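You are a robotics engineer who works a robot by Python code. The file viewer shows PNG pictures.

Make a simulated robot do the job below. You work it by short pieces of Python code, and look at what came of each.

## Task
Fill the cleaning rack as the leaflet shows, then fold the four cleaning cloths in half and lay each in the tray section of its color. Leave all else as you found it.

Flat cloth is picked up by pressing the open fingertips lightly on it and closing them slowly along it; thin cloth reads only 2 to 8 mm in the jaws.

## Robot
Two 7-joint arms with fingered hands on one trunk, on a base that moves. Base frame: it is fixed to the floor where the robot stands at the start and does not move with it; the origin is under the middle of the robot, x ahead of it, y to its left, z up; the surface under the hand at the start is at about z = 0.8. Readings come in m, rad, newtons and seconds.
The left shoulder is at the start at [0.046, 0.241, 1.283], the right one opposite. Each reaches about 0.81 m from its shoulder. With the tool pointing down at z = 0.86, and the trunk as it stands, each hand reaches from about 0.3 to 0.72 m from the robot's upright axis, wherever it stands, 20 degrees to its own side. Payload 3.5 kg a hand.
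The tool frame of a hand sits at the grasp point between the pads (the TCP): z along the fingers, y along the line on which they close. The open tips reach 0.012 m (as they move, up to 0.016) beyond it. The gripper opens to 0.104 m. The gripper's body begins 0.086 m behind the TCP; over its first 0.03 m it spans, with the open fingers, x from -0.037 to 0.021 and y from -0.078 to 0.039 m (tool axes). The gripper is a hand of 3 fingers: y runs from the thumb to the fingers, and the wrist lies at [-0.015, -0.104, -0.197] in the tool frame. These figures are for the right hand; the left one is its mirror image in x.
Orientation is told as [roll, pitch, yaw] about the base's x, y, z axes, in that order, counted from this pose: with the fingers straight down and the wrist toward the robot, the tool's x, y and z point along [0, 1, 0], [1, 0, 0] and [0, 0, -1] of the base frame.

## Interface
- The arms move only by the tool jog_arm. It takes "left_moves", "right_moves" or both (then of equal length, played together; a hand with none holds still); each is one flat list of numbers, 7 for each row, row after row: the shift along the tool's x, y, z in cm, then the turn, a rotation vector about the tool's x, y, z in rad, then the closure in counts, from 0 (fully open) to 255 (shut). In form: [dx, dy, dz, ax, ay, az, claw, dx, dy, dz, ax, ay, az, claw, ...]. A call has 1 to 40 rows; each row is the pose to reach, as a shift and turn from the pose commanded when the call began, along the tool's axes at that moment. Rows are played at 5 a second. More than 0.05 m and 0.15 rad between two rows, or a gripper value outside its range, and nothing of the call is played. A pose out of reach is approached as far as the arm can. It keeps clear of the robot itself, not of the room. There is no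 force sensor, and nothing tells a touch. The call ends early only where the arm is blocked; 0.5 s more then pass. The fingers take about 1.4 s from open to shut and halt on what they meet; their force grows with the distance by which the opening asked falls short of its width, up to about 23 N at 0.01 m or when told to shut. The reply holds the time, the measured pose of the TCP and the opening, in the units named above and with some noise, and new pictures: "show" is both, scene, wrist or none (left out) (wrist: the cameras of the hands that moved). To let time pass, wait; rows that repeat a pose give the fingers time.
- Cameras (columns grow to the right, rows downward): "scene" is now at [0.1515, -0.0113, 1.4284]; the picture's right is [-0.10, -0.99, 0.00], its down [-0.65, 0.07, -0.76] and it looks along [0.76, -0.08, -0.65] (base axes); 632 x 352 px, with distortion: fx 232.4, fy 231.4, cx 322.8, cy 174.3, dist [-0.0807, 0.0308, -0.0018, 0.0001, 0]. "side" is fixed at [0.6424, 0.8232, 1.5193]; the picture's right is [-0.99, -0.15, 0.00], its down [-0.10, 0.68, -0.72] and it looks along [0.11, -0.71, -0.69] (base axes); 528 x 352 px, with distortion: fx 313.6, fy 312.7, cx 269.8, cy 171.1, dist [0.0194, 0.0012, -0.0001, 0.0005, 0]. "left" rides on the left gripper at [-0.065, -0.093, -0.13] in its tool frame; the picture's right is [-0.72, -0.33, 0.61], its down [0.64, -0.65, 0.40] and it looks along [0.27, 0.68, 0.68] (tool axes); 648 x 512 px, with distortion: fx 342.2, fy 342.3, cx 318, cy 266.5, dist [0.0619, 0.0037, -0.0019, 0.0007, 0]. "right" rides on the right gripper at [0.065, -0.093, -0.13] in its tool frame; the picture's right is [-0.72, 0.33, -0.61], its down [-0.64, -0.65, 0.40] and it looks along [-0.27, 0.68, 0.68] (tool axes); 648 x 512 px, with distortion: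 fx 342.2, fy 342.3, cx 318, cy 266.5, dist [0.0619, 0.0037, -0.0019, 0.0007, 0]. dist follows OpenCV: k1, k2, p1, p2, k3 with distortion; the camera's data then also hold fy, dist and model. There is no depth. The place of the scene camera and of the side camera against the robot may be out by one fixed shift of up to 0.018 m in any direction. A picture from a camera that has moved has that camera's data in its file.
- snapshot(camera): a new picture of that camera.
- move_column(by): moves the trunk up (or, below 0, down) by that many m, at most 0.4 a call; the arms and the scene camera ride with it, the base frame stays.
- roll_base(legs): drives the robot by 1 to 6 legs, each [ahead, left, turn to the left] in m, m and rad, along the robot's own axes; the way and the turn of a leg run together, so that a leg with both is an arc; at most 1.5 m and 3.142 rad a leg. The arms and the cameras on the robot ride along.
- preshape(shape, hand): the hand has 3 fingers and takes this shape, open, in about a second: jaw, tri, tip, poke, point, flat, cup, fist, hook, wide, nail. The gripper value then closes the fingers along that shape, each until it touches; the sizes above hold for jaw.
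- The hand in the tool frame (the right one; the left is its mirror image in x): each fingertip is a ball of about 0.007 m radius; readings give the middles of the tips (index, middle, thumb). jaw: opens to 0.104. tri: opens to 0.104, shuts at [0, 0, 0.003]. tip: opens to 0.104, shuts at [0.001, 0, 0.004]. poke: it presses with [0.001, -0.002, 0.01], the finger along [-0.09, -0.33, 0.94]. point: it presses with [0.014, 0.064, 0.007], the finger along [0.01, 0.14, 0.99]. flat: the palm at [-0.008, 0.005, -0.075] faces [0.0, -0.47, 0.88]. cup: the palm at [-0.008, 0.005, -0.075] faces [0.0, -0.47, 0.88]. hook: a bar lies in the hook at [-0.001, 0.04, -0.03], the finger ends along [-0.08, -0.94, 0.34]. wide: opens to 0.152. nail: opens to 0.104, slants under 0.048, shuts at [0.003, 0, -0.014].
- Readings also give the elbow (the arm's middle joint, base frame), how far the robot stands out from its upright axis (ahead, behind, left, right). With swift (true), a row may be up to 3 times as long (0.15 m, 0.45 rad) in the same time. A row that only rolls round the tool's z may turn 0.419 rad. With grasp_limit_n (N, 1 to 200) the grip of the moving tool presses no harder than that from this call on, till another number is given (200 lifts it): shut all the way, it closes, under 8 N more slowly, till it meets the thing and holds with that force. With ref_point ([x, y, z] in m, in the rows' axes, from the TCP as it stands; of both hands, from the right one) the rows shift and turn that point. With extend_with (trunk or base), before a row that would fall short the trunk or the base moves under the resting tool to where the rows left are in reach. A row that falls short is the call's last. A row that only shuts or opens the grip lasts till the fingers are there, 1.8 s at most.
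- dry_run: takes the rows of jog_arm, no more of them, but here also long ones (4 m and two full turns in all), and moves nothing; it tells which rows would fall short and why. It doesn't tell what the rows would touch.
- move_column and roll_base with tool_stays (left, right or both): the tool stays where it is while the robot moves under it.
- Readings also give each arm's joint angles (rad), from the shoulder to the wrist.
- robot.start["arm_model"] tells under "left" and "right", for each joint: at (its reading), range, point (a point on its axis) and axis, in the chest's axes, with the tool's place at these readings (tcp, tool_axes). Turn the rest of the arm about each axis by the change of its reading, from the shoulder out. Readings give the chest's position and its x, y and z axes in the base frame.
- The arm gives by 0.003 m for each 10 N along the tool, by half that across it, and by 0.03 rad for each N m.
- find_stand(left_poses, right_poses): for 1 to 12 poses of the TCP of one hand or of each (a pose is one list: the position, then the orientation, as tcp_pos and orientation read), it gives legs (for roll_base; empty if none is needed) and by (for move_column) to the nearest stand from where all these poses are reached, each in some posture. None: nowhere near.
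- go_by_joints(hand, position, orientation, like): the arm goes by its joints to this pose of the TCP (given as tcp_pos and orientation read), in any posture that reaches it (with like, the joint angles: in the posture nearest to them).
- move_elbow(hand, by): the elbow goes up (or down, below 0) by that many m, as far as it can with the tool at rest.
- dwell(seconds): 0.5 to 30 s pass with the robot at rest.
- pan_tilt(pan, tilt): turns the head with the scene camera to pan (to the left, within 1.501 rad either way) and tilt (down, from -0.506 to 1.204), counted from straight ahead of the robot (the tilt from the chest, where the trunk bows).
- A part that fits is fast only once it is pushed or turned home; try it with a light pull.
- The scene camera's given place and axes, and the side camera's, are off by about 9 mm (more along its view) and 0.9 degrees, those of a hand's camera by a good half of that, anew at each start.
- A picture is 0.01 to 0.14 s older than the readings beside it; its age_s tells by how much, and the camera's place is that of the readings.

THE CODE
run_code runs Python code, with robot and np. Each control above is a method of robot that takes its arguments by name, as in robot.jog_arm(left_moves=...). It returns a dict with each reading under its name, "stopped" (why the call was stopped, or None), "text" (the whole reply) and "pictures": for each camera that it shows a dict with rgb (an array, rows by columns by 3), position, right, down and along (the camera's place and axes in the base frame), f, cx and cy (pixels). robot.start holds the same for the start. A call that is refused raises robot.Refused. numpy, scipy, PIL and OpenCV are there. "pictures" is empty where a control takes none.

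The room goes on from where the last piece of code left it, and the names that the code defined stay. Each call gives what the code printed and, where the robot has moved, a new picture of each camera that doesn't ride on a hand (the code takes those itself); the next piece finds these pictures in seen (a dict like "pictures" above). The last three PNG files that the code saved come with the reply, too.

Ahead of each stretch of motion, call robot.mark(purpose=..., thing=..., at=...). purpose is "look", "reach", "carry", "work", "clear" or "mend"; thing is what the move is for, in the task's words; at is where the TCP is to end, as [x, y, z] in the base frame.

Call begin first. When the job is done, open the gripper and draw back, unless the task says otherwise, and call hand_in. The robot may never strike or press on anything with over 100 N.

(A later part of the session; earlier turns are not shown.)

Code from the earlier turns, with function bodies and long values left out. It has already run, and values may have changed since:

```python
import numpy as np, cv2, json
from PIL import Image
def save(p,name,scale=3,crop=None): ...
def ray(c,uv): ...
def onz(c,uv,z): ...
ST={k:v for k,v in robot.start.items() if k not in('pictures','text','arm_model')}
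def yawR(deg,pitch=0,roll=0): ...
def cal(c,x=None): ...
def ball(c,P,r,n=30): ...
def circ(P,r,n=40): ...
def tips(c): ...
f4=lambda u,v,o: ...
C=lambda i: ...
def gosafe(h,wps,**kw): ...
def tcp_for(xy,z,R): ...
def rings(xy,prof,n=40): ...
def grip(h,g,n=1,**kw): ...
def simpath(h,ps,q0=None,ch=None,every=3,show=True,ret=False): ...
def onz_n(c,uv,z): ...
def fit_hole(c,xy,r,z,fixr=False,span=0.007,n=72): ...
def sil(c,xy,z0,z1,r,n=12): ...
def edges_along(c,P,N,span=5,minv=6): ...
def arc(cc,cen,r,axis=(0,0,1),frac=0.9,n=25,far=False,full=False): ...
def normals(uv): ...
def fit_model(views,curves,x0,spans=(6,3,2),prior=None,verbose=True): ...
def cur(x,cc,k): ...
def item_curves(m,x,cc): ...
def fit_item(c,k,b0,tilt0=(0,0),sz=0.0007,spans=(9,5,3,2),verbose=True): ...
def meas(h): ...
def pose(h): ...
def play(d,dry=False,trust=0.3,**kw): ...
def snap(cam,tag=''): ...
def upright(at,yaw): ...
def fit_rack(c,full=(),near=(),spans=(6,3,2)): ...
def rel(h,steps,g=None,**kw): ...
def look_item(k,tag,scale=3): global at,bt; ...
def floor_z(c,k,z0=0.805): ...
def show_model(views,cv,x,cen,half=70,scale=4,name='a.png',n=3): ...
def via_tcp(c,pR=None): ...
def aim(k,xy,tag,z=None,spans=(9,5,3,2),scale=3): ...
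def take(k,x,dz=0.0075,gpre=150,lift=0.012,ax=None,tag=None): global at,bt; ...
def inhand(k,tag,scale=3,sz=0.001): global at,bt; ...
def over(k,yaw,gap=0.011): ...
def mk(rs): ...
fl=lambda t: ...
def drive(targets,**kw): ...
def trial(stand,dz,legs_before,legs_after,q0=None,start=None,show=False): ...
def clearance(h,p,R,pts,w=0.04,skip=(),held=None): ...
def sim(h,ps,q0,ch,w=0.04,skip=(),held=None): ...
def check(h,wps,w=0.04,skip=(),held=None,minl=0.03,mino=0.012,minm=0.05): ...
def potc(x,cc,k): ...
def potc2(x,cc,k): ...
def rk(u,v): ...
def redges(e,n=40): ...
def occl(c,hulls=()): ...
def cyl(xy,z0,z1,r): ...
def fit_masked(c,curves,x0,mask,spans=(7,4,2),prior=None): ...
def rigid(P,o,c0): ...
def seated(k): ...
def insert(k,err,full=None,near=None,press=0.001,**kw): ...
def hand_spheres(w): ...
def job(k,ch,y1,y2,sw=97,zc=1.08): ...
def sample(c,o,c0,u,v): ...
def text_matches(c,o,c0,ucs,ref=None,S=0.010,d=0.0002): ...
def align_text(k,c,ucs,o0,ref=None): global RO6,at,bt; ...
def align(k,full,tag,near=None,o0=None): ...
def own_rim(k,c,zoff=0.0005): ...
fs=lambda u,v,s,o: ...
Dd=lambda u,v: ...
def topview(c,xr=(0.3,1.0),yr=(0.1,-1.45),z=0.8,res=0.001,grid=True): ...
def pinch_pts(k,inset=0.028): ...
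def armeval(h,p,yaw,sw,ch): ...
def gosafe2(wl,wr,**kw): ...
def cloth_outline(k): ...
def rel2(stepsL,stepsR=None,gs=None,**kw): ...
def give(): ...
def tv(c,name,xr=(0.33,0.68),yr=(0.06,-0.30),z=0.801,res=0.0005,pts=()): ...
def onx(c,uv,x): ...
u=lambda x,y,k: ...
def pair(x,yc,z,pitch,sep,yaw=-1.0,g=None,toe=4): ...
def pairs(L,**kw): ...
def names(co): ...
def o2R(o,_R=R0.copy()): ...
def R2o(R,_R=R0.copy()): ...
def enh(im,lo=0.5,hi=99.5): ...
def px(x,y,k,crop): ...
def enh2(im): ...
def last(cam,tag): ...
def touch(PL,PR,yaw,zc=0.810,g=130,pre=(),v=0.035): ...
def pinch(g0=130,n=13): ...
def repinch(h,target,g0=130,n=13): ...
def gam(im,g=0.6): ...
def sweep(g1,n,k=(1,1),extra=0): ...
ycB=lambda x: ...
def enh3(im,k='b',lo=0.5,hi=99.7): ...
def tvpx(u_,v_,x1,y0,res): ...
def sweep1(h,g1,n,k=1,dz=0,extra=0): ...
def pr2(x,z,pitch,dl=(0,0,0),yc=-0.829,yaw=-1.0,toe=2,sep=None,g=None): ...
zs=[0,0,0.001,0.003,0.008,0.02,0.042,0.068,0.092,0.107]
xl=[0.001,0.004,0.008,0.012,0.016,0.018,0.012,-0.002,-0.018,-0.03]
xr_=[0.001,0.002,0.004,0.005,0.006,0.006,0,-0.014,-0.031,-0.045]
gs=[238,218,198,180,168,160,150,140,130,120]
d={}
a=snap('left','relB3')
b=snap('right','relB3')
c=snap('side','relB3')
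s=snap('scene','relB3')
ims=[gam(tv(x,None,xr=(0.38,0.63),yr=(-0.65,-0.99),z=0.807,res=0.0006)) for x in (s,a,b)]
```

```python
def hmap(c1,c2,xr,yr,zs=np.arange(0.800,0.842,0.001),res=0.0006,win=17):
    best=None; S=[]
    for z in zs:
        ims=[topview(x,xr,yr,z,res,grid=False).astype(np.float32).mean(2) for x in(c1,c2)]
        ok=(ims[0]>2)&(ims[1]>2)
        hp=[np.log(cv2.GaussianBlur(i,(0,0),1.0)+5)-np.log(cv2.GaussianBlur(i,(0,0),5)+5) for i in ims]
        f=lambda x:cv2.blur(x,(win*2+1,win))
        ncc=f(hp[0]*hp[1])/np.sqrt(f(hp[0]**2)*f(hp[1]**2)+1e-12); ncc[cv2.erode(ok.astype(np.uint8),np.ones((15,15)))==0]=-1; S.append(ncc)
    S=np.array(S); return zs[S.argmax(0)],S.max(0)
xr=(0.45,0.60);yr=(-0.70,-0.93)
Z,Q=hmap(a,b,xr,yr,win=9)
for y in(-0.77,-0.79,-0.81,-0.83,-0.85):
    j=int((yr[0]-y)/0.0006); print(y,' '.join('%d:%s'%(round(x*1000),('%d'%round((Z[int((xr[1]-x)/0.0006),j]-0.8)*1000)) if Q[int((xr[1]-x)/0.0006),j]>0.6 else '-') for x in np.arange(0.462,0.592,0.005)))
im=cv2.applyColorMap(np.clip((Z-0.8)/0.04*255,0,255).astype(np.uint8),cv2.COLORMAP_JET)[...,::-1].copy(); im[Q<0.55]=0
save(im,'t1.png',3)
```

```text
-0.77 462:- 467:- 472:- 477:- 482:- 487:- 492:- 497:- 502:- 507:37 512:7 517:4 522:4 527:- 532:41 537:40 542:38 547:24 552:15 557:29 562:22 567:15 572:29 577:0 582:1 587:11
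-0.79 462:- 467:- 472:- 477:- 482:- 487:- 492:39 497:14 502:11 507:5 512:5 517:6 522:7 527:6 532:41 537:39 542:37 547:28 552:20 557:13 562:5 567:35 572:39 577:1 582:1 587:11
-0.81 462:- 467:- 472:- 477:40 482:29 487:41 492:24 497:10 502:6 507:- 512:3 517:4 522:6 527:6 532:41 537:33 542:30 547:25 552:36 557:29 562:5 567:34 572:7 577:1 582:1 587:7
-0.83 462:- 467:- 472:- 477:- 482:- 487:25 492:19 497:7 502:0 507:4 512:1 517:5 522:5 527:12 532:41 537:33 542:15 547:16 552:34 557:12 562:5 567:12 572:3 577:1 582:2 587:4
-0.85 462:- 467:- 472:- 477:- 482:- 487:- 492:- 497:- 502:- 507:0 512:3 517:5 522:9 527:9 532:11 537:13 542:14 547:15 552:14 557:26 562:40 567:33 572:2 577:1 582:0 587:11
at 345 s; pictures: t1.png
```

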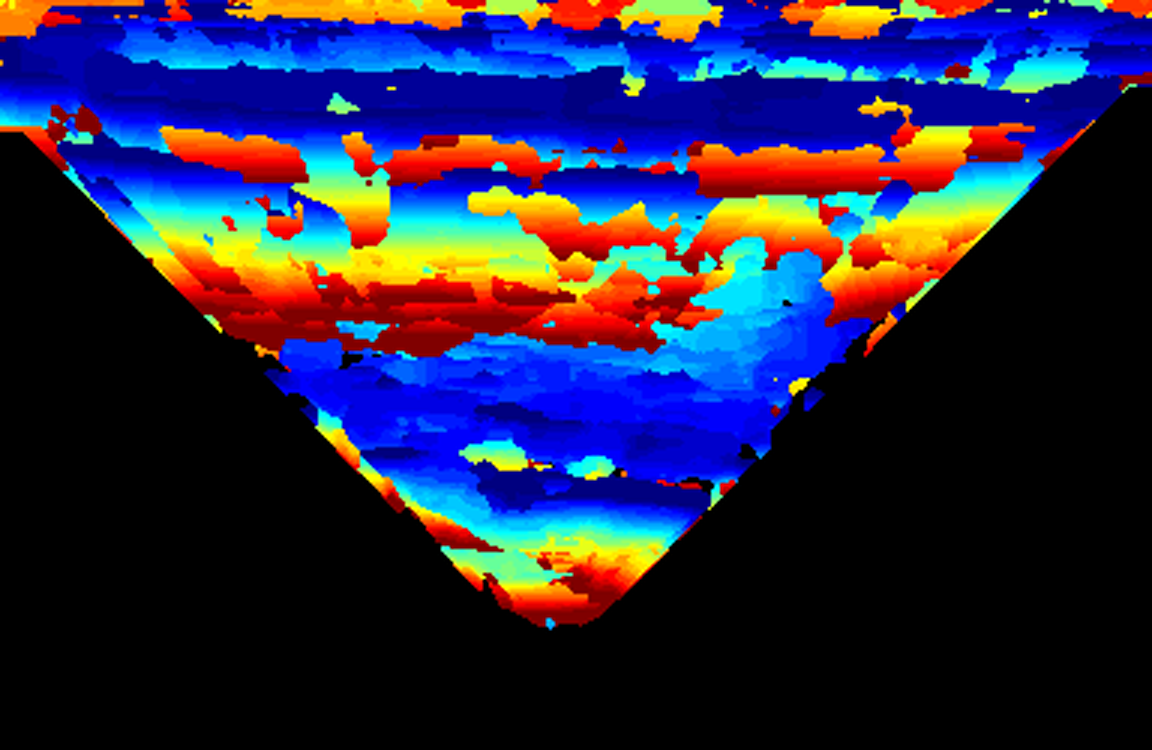

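```python
def ony(c,uv,y):
    d=ray(c,uv); p=np.array(c['position'],float); return p+d*(y-p[1])/d[1]
C_=cal(c); A_=cal(a); B_=cal(b)
print('side, right end',[ony(C_,px(*q,10,(300,20)),-0.932).round(4).tolist() for q in((280,233),(345,230),(355,198),(385,228),(420,238),(465,232),(490,212),(515,210))])
print('right cam edge',[ony(B_,px(q[0]-908,q[1],5.5,(120,280)),-0.930).round(4).tolist() for q in((1685,202),(1660,228),(1590,330),(1500,475),(1415,660),(1400,740),(1360,810),(1283,882))])
print('left cam edge',[ony(A_,px(*q,5.5,(345,290)),-0.688).round(4).tolist() for q in((104,155),(187,281),(250,395),(305,510),(335,620),(385,715),(415,740),(485,860))])
# crest of the fold: right cam silhouette against scene cam
S_=cal(s)
for nm,cc,uvs in(('R',B_,[px(q[0]-908,q[1],5.5,(120,280)) for q in((910,322),(1100,480),(1250,620))]),):
    for z in(0.815,0.82,0.825,0.83): print(z,[onz(cc,uv,z).round(4).tolist() for uv in uvs])
save(gam(s['rgb'],0.7),'sc.png',10,crop=(245,245,380,320))
```

```text
side, right end [[0.5915, -0.932, 0.8026], [0.5567, -0.932, 0.8059], [0.5537, -0.932, 0.8233], [0.5355, -0.932, 0.808], [0.516, -0.932, 0.8035], [0.4926, -0.932, 0.8079], [0.4812, -0.932, 0.8192], [0.4682, -0.932, 0.8208]]
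right cam edge [[0.5681, -0.93, 0.8156], [0.5645, -0.93, 0.8111], [0.5449, -0.93, 0.8081], [0.5184, -0.93, 0.8089], [0.4875, -0.93, 0.8218], [0.4751, -0.93, 0.8342], [0.4668, -0.93, 0.8349], [0.46, -0.93, 0.8237]]
left cam edge [[0.5834, -0.688, 0.815], [0.5593, -0.688, 0.8105], [0.538, -0.688, 0.8119], [0.5182, -0.688, 0.8165], [0.5001, -0.688, 0.828], [0.4879, -0.688, 0.8291], [0.4856, -0.688, 0.8241], [0.4718, -0.688, 0.8235]]
0.815 [[0.4884, -0.8588, 0.815], [0.486, -0.887, 0.815], [0.4828, -0.9116, 0.815]]
0.82 [[0.4866, -0.8589, 0.82], [0.4842, -0.8865, 0.82], [0.4811, -0.9106, 0.82]]
0.825 [[0.4848, -0.859, 0.825], [0.4825, -0.886, 0.825], [0.4794, -0.9096, 0.825]]
0.83 [[0.483, -0.8591, 0.83], [0.4807, -0.8856, 0.83], [0.4777, -0.9086, 0.83]]
at 345 s; pictures: sc.png
```

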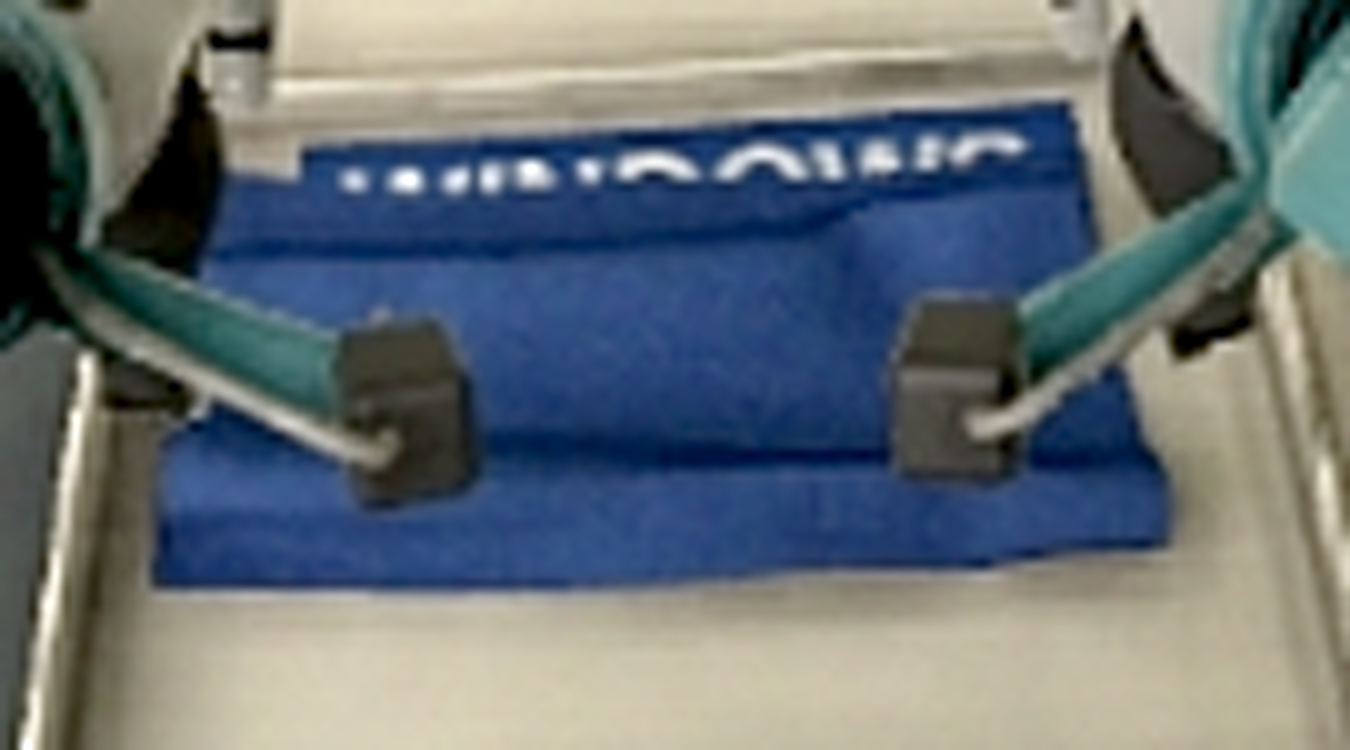

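```python
robot.mark(purpose='mend',thing='blue cloth',at=[0.478,-0.809,0.818])
PLb=np.array([0.491,-0.716]);PRb=np.array([0.480,-0.902]); RL_,RR_=yawR(-5,-3),yawR(1,-3)
r=gosafe2([(np.r_[PLb,0.87],RL_,150),(np.r_[PLb,0.828],RL_,150)],[(np.r_[PRb,0.87],RR_,150),(np.r_[PRb,0.828],RR_,150)],v=0.03,blend=0.02); give()
d={h:[(np.r_[P_,z],R_,150) for z in(0.822,0.818)] for h,P_,R_ in(('left',PLb,RL_),('right',PRb,RR_))}
r=play(d,trust=0); give()
a0=snap('left','touchB7');b0=snap('right','touchB7')
r=sweep(232,8,k=(-0.5,-0.5)); give()
a=snap('left','swB7');b=snap('right','swB7')
Image.fromarray(np.hstack([gam(a0['rgb']),gam(b0['rgb'])])).save('lr0.png')
Image.fromarray(np.hstack([gam(a['rgb']),gam(b['rgb'])])).save('lr.png')
```

```text
left cmd [ 0.4912 -0.7159  0.8276] meas [ 0.4918 -0.7158  0.8267] give mm [ 0.6  0.1 -0.9] ori [-0.002, -0.053, -0.089] w 0.044 [[-0.0057, 0.0287, 0.0036], [0.0107, 0.0294, 0.0034], [0.0004, -0.0296, 0.0029]]
right cmd [ 0.4793 -0.902   0.8276] meas [ 0.4777 -0.9021  0.8268] give mm [-1.6 -0.1 -0.8] ori [-0.004, -0.048, 0.012] w 0.0441 [[0.006, 0.0282, 0.0025], [-0.0107, 0.0293, 0.0046], [0.0006, -0.029, 0.0024]]
left cmd [ 0.491 -0.716  0.818] meas [ 0.4909 -0.7161  0.8177] give mm [-0.1 -0.1 -0.3] ori [-0.002, -0.053, -0.087] w 0.044 [[-0.0057, 0.0287, 0.0036], [0.0107, 0.0294, 0.0034], [0.0004, -0.0296, 0.0029]]
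right cmd [ 0.48  -0.902  0.818] meas [ 0.4796 -0.9019  0.8181] give mm [-0.4  0.1  0.1] ori [-0.004, -0.048, 0.012] w 0.0441 [[0.006, 0.0282, 0.0025], [-0.0107, 0.0293, 0.0046], [0.0006, -0.029, 0.0024]]
left cmd [ 0.4825 -0.7153  0.818 ] meas [ 0.4837 -0.716   0.8195] give mm [ 1.2 -0.7  1.5] ori [-0.002, -0.053, -0.087] w 0.0096 [[-0.0061, 0.0076, 0.0021], [0.0113, 0.0067, 0.0019], [-0.001, -0.0073, 0.0014]]
right cmd [ 0.4715 -0.9021  0.818 ] meas [ 0.4717 -0.9019  0.8186] give mm [0.2 0.2 0.6] ori [-0.004, -0.048, 0.012] w 0.0122 [[0.0064, 0.0124, 0.0033], [-0.011, 0.0095, 0.0025], [-0.0001, -0.0104, 0.0017]]
at 350 s; pictures: scene, side, lr0.png, lr.png
```

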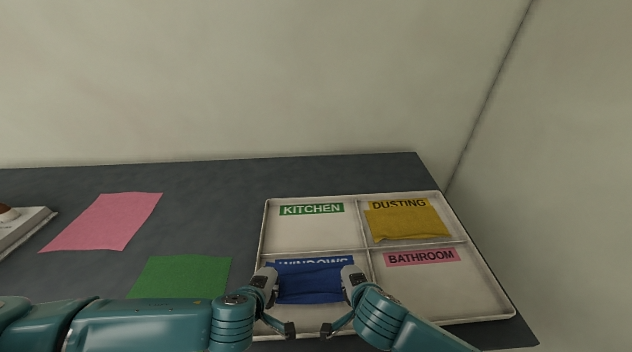

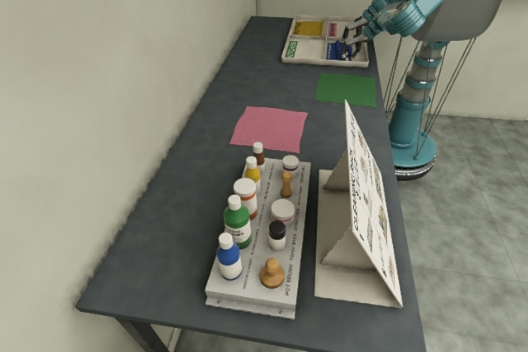

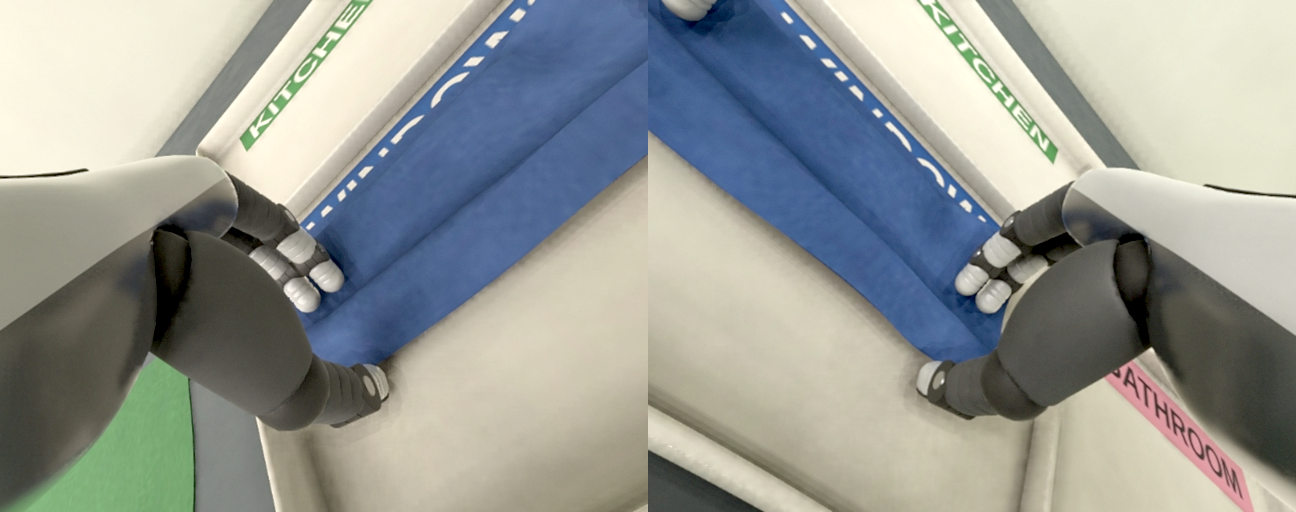

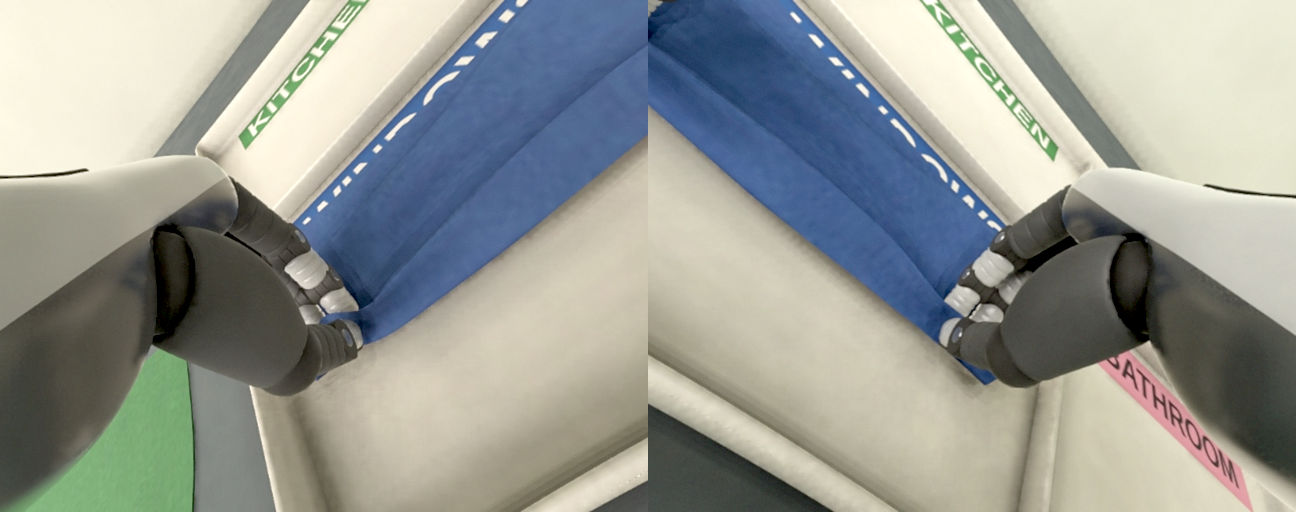

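```python
r=rel2([[0,0,-0.0007],[0,0,-0.0013],[0,0,-0.0015],[0,0,-0.0015]],gs=[240,248,255,255]); give()
a0=snap('left','shutB7');b0=snap('right','shutB7')
if min(ST['left_grip_width'],ST['right_grip_width'])>0.0033:
    r=rel2([[0,0,0.004],[0,0,0.012],[0.001,0,0.025],[0.003,0,0.04]]); give()
a=snap('left','upB7');b=snap('right','upB7');c=snap('side','upB7')
Image.fromarray(np.hstack([gam(a0['rgb']),gam(b0['rgb'])])).save('lr0.png')
Image.fromarray(np.hstack([gam(a['rgb']),gam(b['rgb'])])).save('lr.png')
```

```text
left cmd [ 0.4825 -0.7153  0.8165] meas [ 0.484  -0.7157  0.8192] give mm [ 1.5 -0.4  2.7] ori [-0.004, -0.053, -0.085] w 0.0002 [[-0.0071, 0.0032, 0.0052], [0.0109, 0.0025, 0.0034], [0.0, -0.0085, 0.004]]
right cmd [ 0.4715 -0.9021  0.8165] meas [ 0.4723 -0.9025  0.8181] give mm [ 0.8 -0.4  1.6] ori [-0.004, -0.05, 0.014] w 0.0042 [[0.0033, 0.0093, 0.0036], [-0.0108, 0.007, 0.0032], [-0.0005, -0.0047, 0.0011]]
at 351 s; pictures: scene, side, lr0.png, lr.png
```

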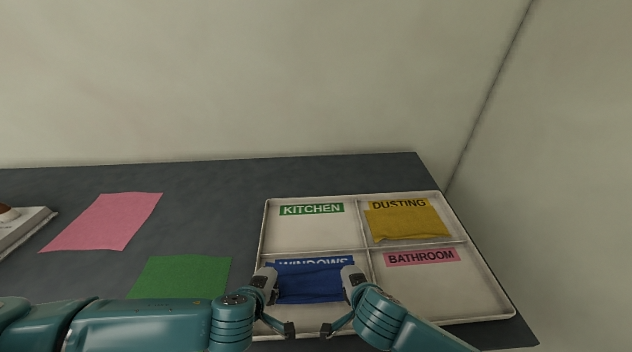

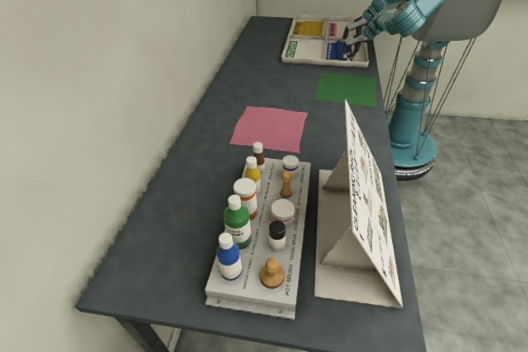

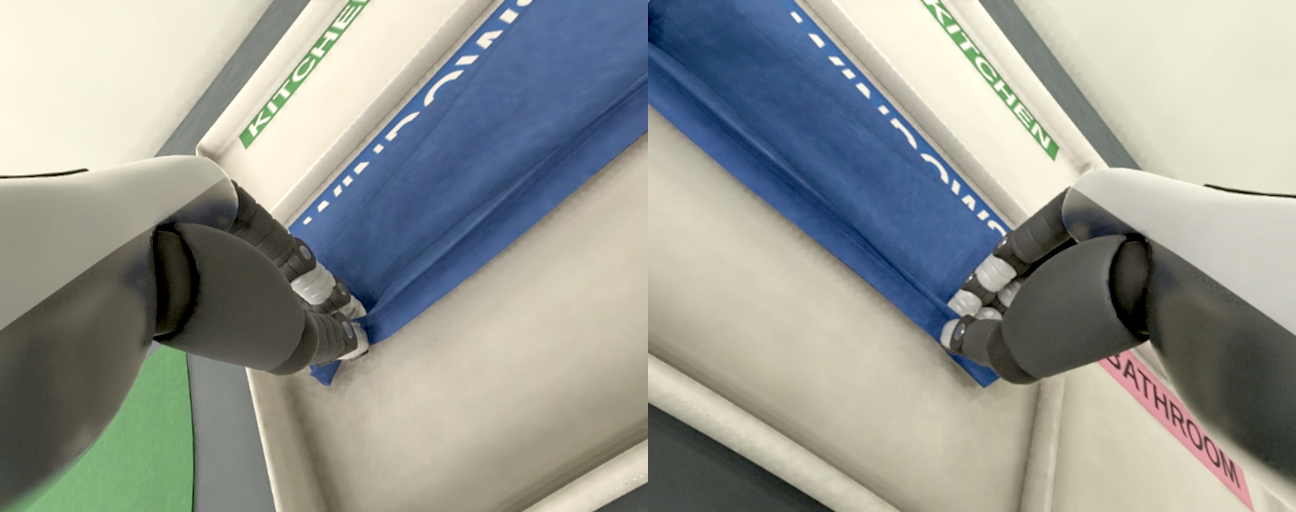

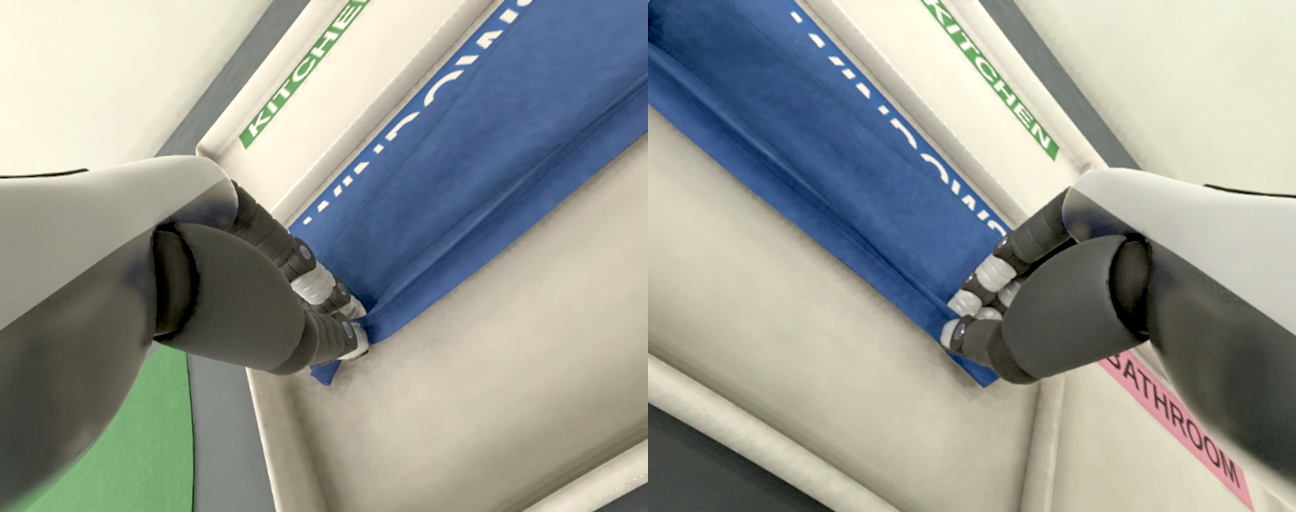

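```python
r=rel2([[0,0,0.003],[0,0,0.011],[0.001,0,0.025],[0.003,0,0.04]]); give()
a=snap('left','upB7');b=snap('right','upB7');c=snap('side','upB7')
Image.fromarray(np.hstack([gam(a['rgb']),gam(b['rgb'])])).save('lr.png'); save(gam(c['rgb']),'s.png',10,crop=(300,10,380,75))
```

```text
left cmd [ 0.4855 -0.7153  0.8565] meas [ 0.4863 -0.7156  0.8577] give mm [ 0.8 -0.3  1.2] ori [0.001, -0.049, -0.083] w 0.0002 [[-0.0064, 0.0043, 0.0041], [0.0114, 0.0004, 0.0026], [-0.0001, -0.0074, 0.0044]]
right cmd [ 0.4745 -0.9021  0.8565] meas [ 0.4744 -0.9013  0.8581] give mm [-0.1  0.8  1.6] ori [-0.004, -0.05, 0.014] w 0.0042 [[0.0033, 0.0093, 0.0036], [-0.0108, 0.007, 0.0032], [-0.0005, -0.0047, 0.0011]]
at 354 s; pictures: scene, side, lr.png, s.png
```

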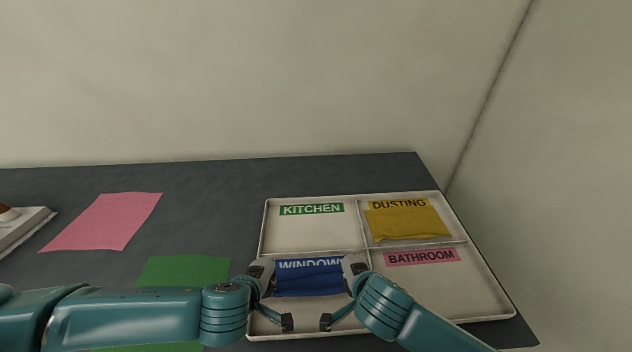

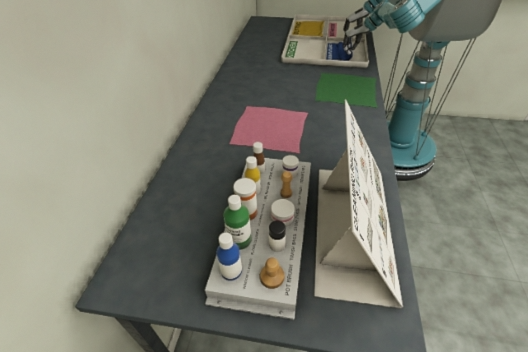

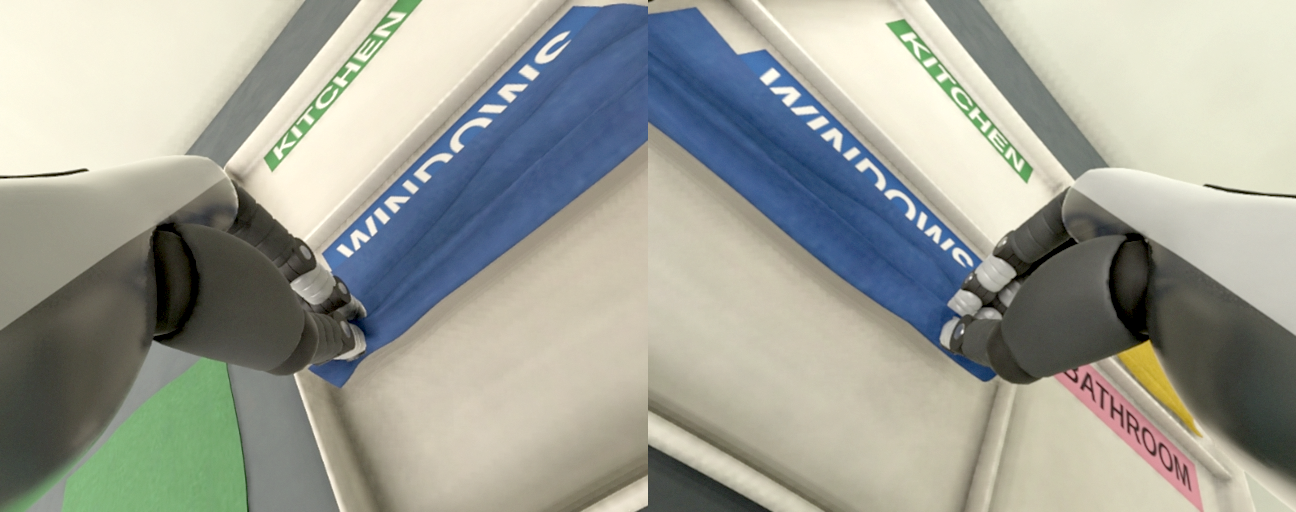

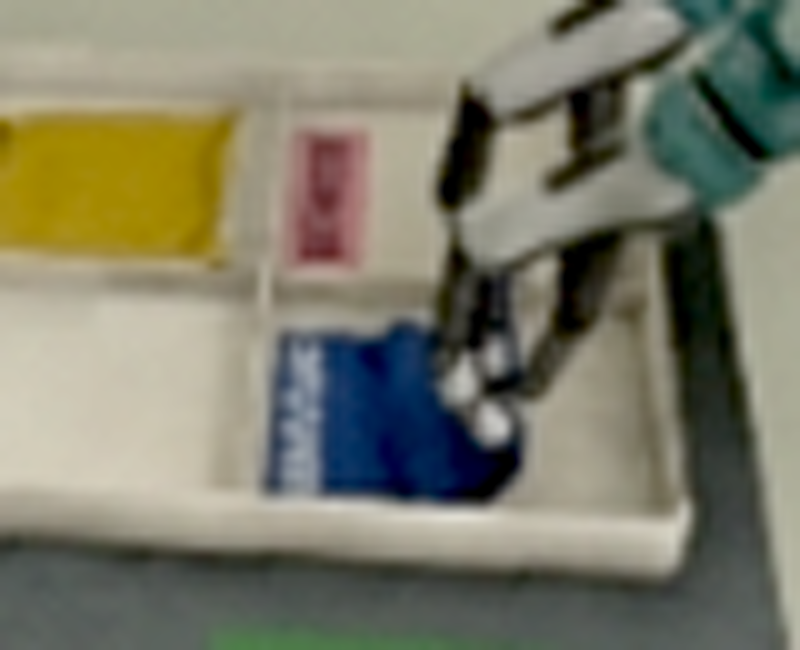

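```python
SEP=0.186
wl,wr=pairs([(0.495,-0.812,0.905,-3),(0.52,-0.817,0.919,-3),(0.58,-0.822,0.919,-3)],sep=SEP,yaw=-1.5,toe=3.5)
robot.mark(purpose='mend',thing='blue cloth',at=[0.58,-0.822,0.919])
r=gosafe2(wl,wr,v=0.02,blend=0.015); give()
a=snap('left','sepB');b=snap('right','sepB');c=snap('side','sepB');s=snap('scene','sepB')
Image.fromarray(np.hstack([gam(a['rgb']),gam(b['rgb'])])).save('lr.png'); save(gam(c['rgb']),'s.png',12,crop=(300,10,380,75)); save(gam(s['rgb'],0.7),'sc.png',8,crop=(235,205,390,300))
```

```text
left cmd [ 0.5827 -0.7292  0.9196] meas [ 0.5832 -0.7295  0.9211] give mm [ 0.5 -0.3  1.5] ori [-0.003, -0.052, -0.086] w 0.0002 [[-0.0072, 0.0028, 0.0037], [0.0114, 0.0004, 0.0026], [-0.0001, -0.0074, 0.0044]]
right cmd [ 0.5772 -0.9149  0.9194] meas [ 0.5765 -0.9149  0.9203] give mm [-0.7  0.   0.9] ori [-0.001, -0.048, 0.038] w 0.0046 [[0.0033, 0.0093, 0.0036], [-0.0108, 0.007, 0.0032], [-0.0005, -0.0047, 0.0011]]
at 357 s; pictures: scene, side, lr.png, s.png, sc.png
```

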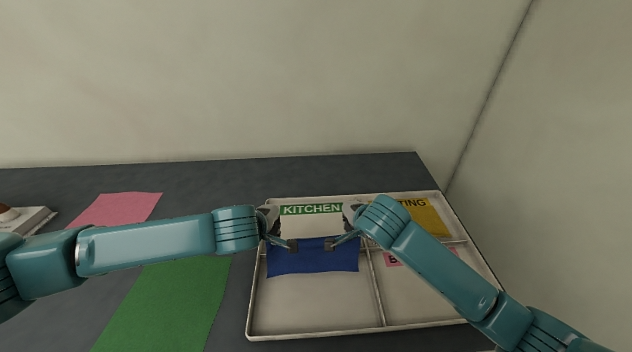

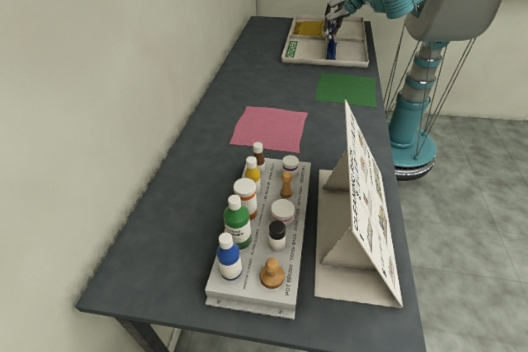

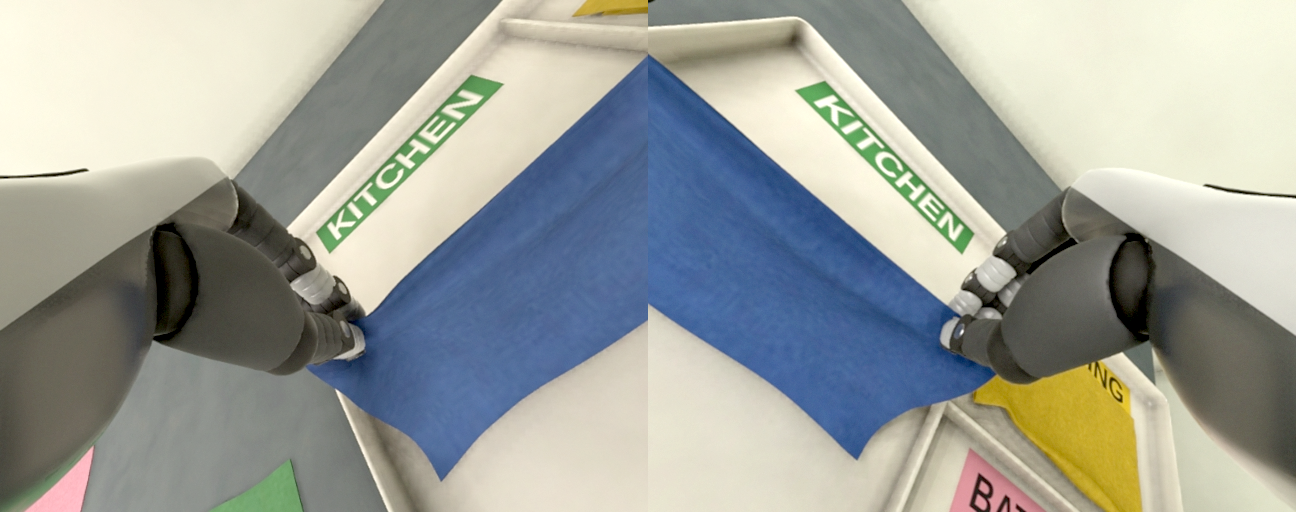

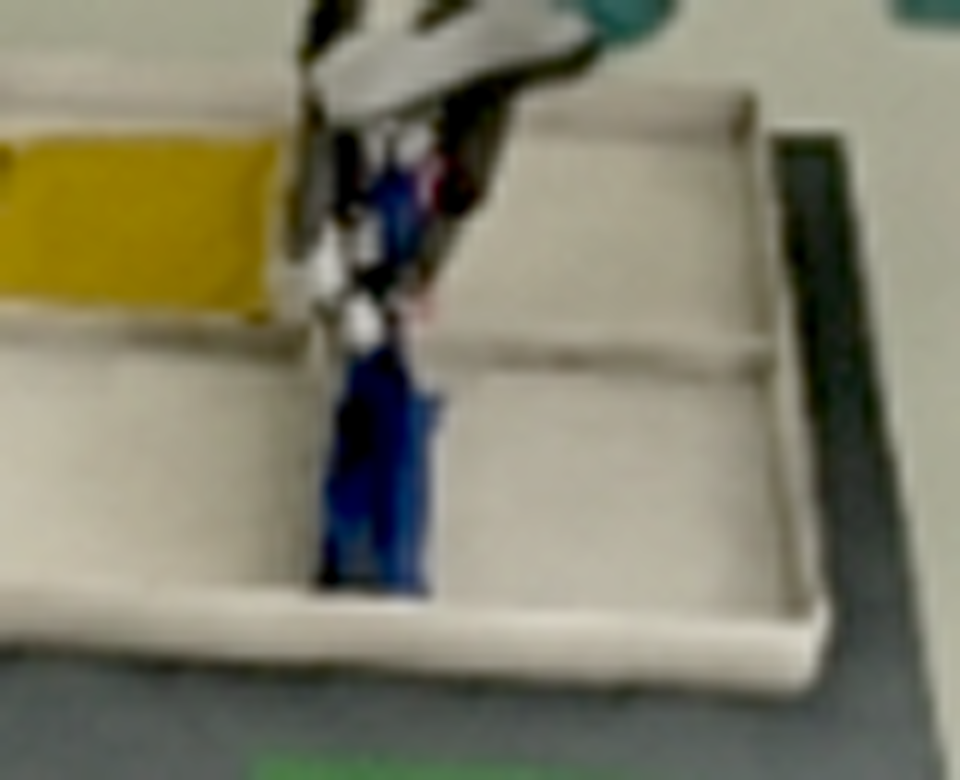

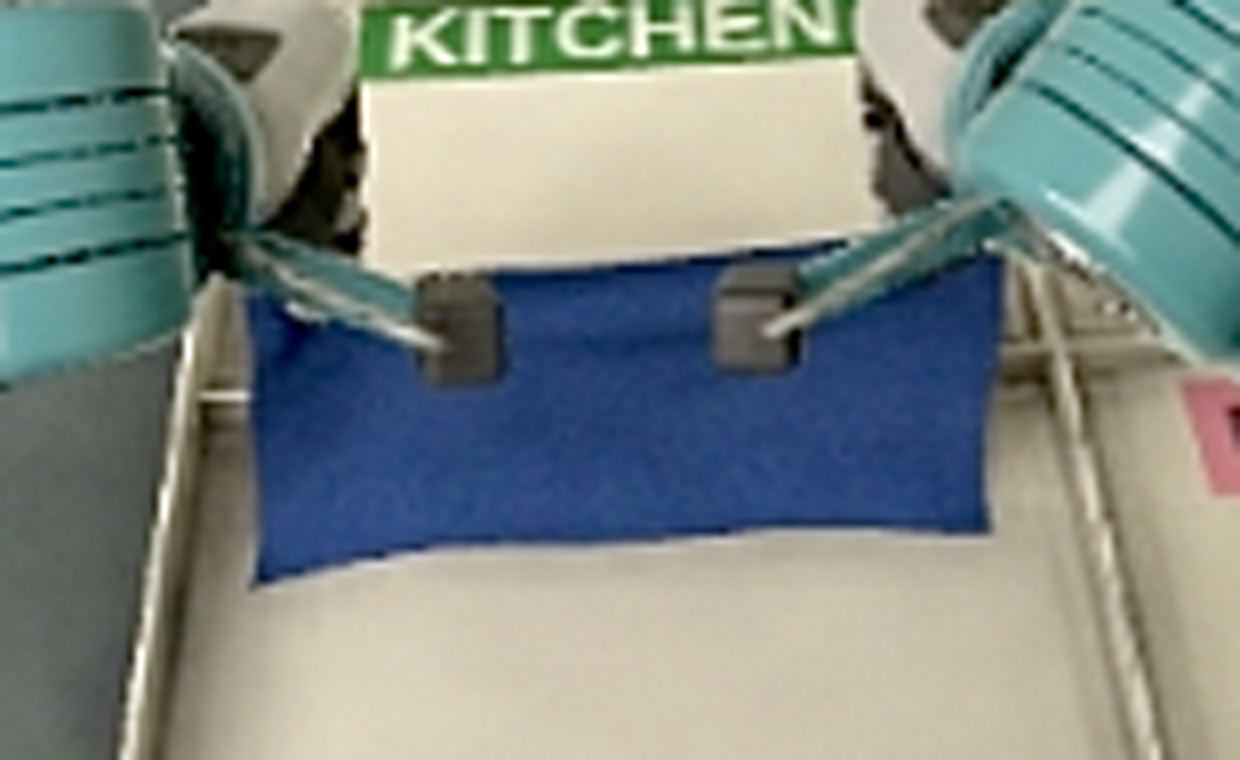

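```python
wl,wr=pairs([(x,ycB(x),z,p) for x,z,p in((0.615,0.955,-5),(0.668,0.957,-8),(0.672,0.933,-8),(0.63,0.915,-8),(0.565,0.886,-8),(0.53,0.863,-8))],sep=SEP,toe=3.5)
robot.mark(purpose='carry',thing='blue cloth',at=[0.463,-0.822,0.822])
r=gosafe2(wl,wr,v=0.019,blend=0.015); give()
a=snap('left','midB2');b=snap('right','midB2');c=snap('side','midB2');s=snap('scene','midB2')
Image.fromarray(np.hstack([gam(a['rgb']),gam(b['rgb'])])).save('lr.png'); save(gam(c['rgb']),'s.png',12,crop=(300,10,380,75)); save(gam(s['rgb'],0.7),'sc.png',8,crop=(235,215,390,310))
```

```text
left cmd [ 0.5319 -0.7294  0.863 ] meas [ 0.5325 -0.7291  0.8629] give mm [ 0.6  0.3 -0.1] ori [-0.001, -0.14, -0.075] w 0.0002 [[-0.0072, 0.0028, 0.0037], [0.0114, 0.0004, 0.0026], [-0.0001, -0.0074, 0.0044]]
right cmd [ 0.5285 -0.9151  0.8625] meas [ 0.5289 -0.9142  0.8613] give mm [ 0.4  0.9 -1.2] ori [0.004, -0.143, 0.046] w 0.0046 [[0.0033, 0.0093, 0.0036], [-0.0108, 0.007, 0.0032], [-0.0005, -0.0047, 0.0011]]
at 361 s; pictures: scene, side, lr.png, s.png, sc.png
```

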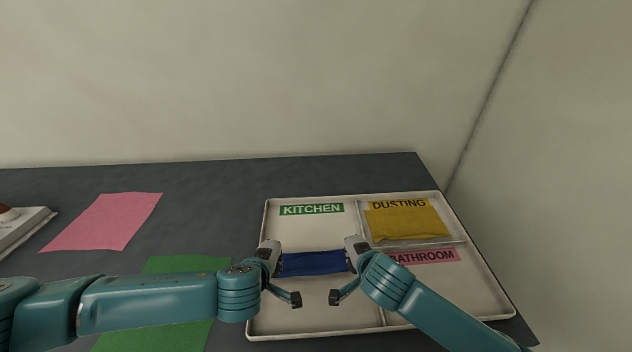

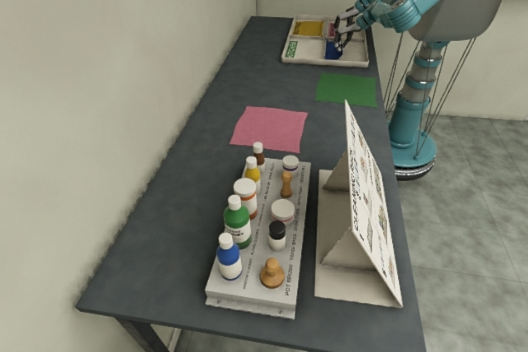

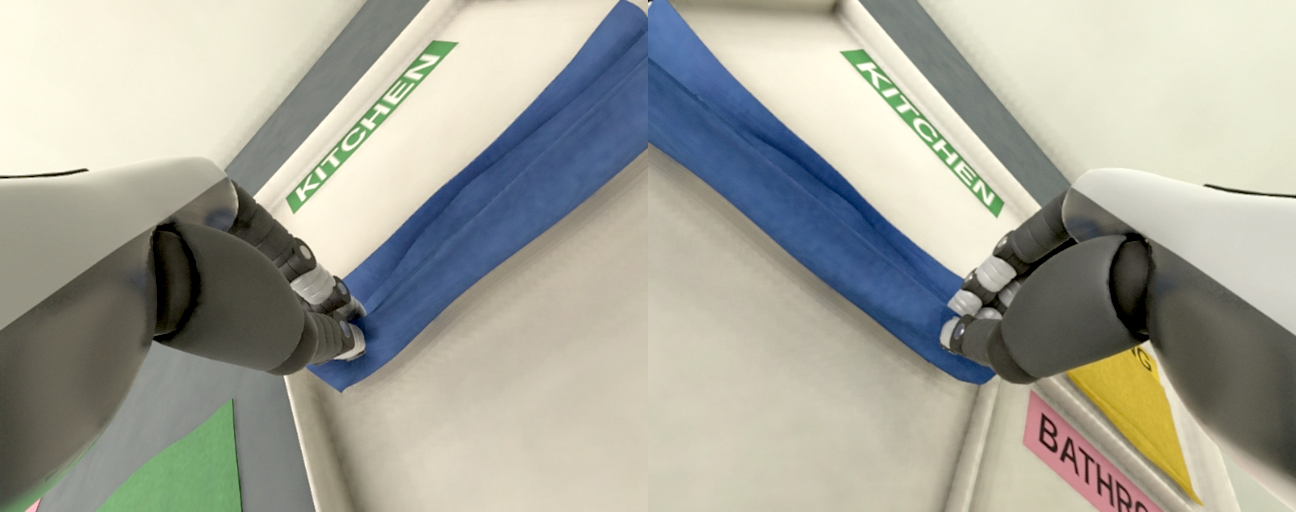

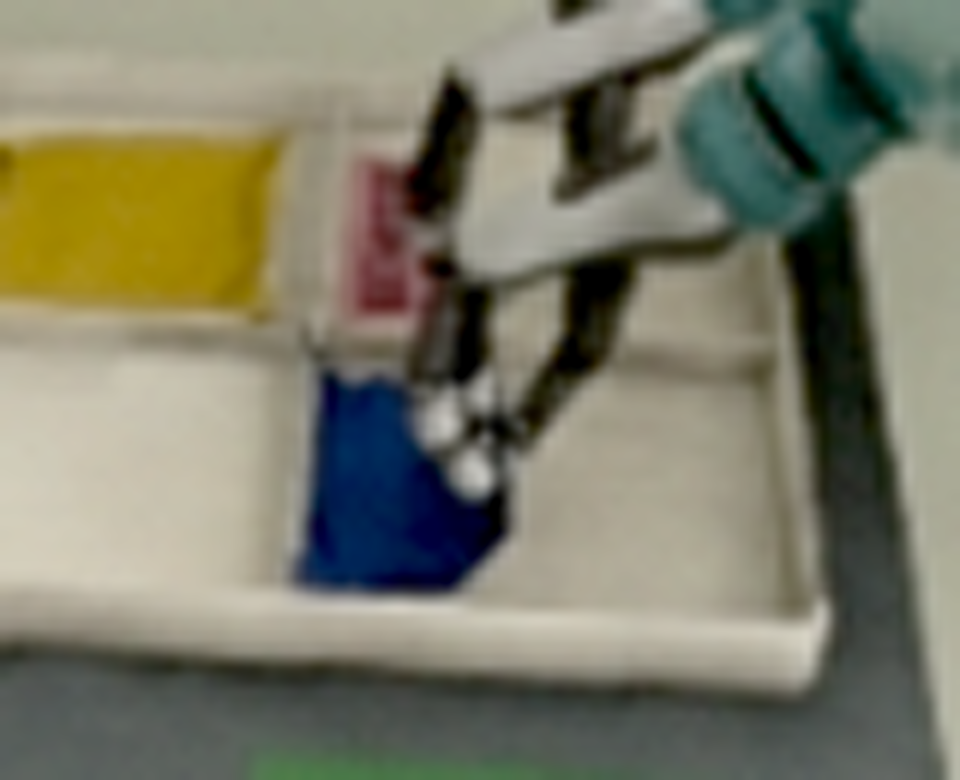

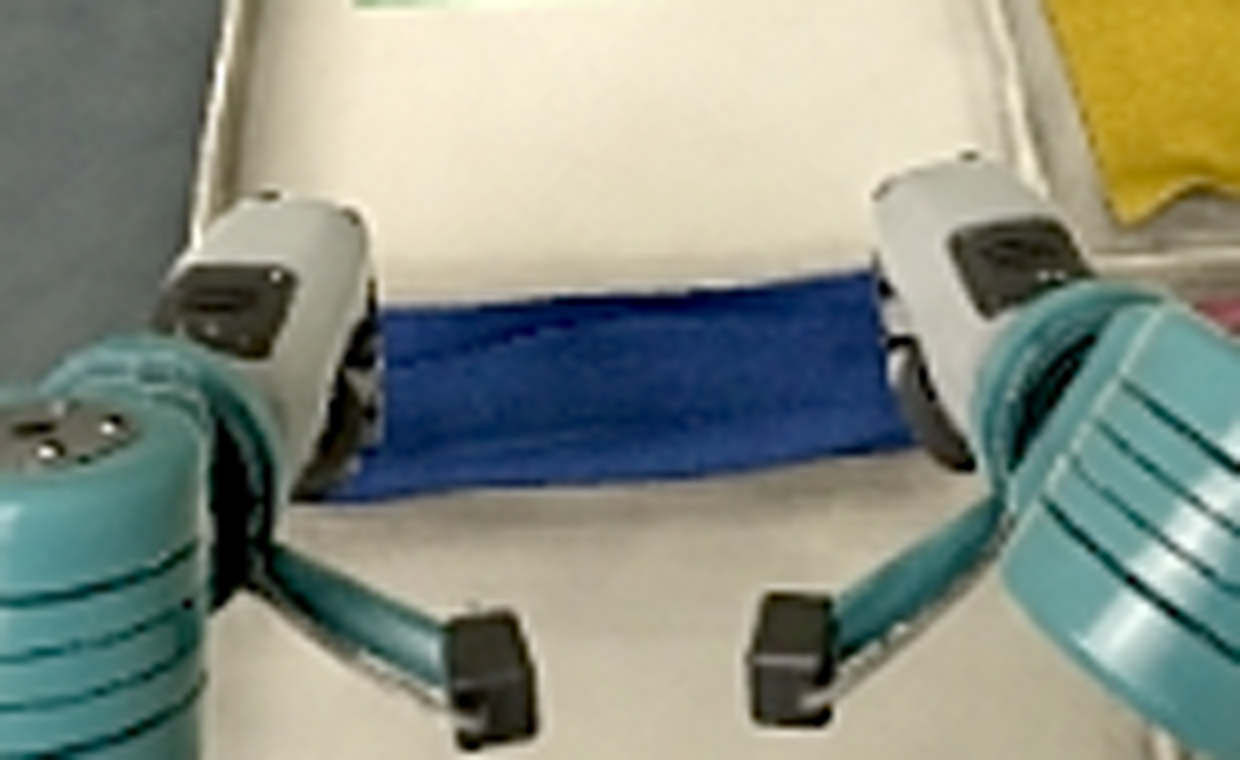

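```python
wl,wr=pairs([(x,ycB(x),z,p) for x,z,p in((0.505,0.845,-8),(0.474,0.828,-8),(0.464,0.8225,-8))],sep=SEP,toe=3.5)
r=gosafe2(wl,wr,v=0.017,blend=0.015); give()
a=snap('left','layB2');b=snap('right','layB2');c=snap('side','layB2');s=snap('scene','layB2')
Image.fromarray(np.hstack([gam(a['rgb']),gam(b['rgb'])])).save('lr.png'); save(gam(c['rgb']),'s.png',12,crop=(300,10,380,75)); save(gam(s['rgb'],0.7),'sc.png',8,crop=(235,235,390,330))
```

```text
left cmd [ 0.4656 -0.7281  0.822 ] meas [ 0.4654 -0.7274  0.821 ] give mm [-0.2  0.7 -1. ] ori [-0.001, -0.14, -0.077] w 0.0002 [[-0.0072, 0.0028, 0.0037], [0.0114, 0.0004, 0.0026], [-0.0001, -0.0074, 0.0044]]
right cmd [ 0.4626 -0.9144  0.8226] meas [ 0.463  -0.9145  0.8227] give mm [ 0.4 -0.1  0.1] ori [0.002, -0.143, 0.046] w 0.0046 [[0.0033, 0.0093, 0.0036], [-0.0108, 0.007, 0.0032], [-0.0005, -0.0047, 0.0011]]
at 362 s; pictures: scene, side, lr.png, s.png, sc.png
```

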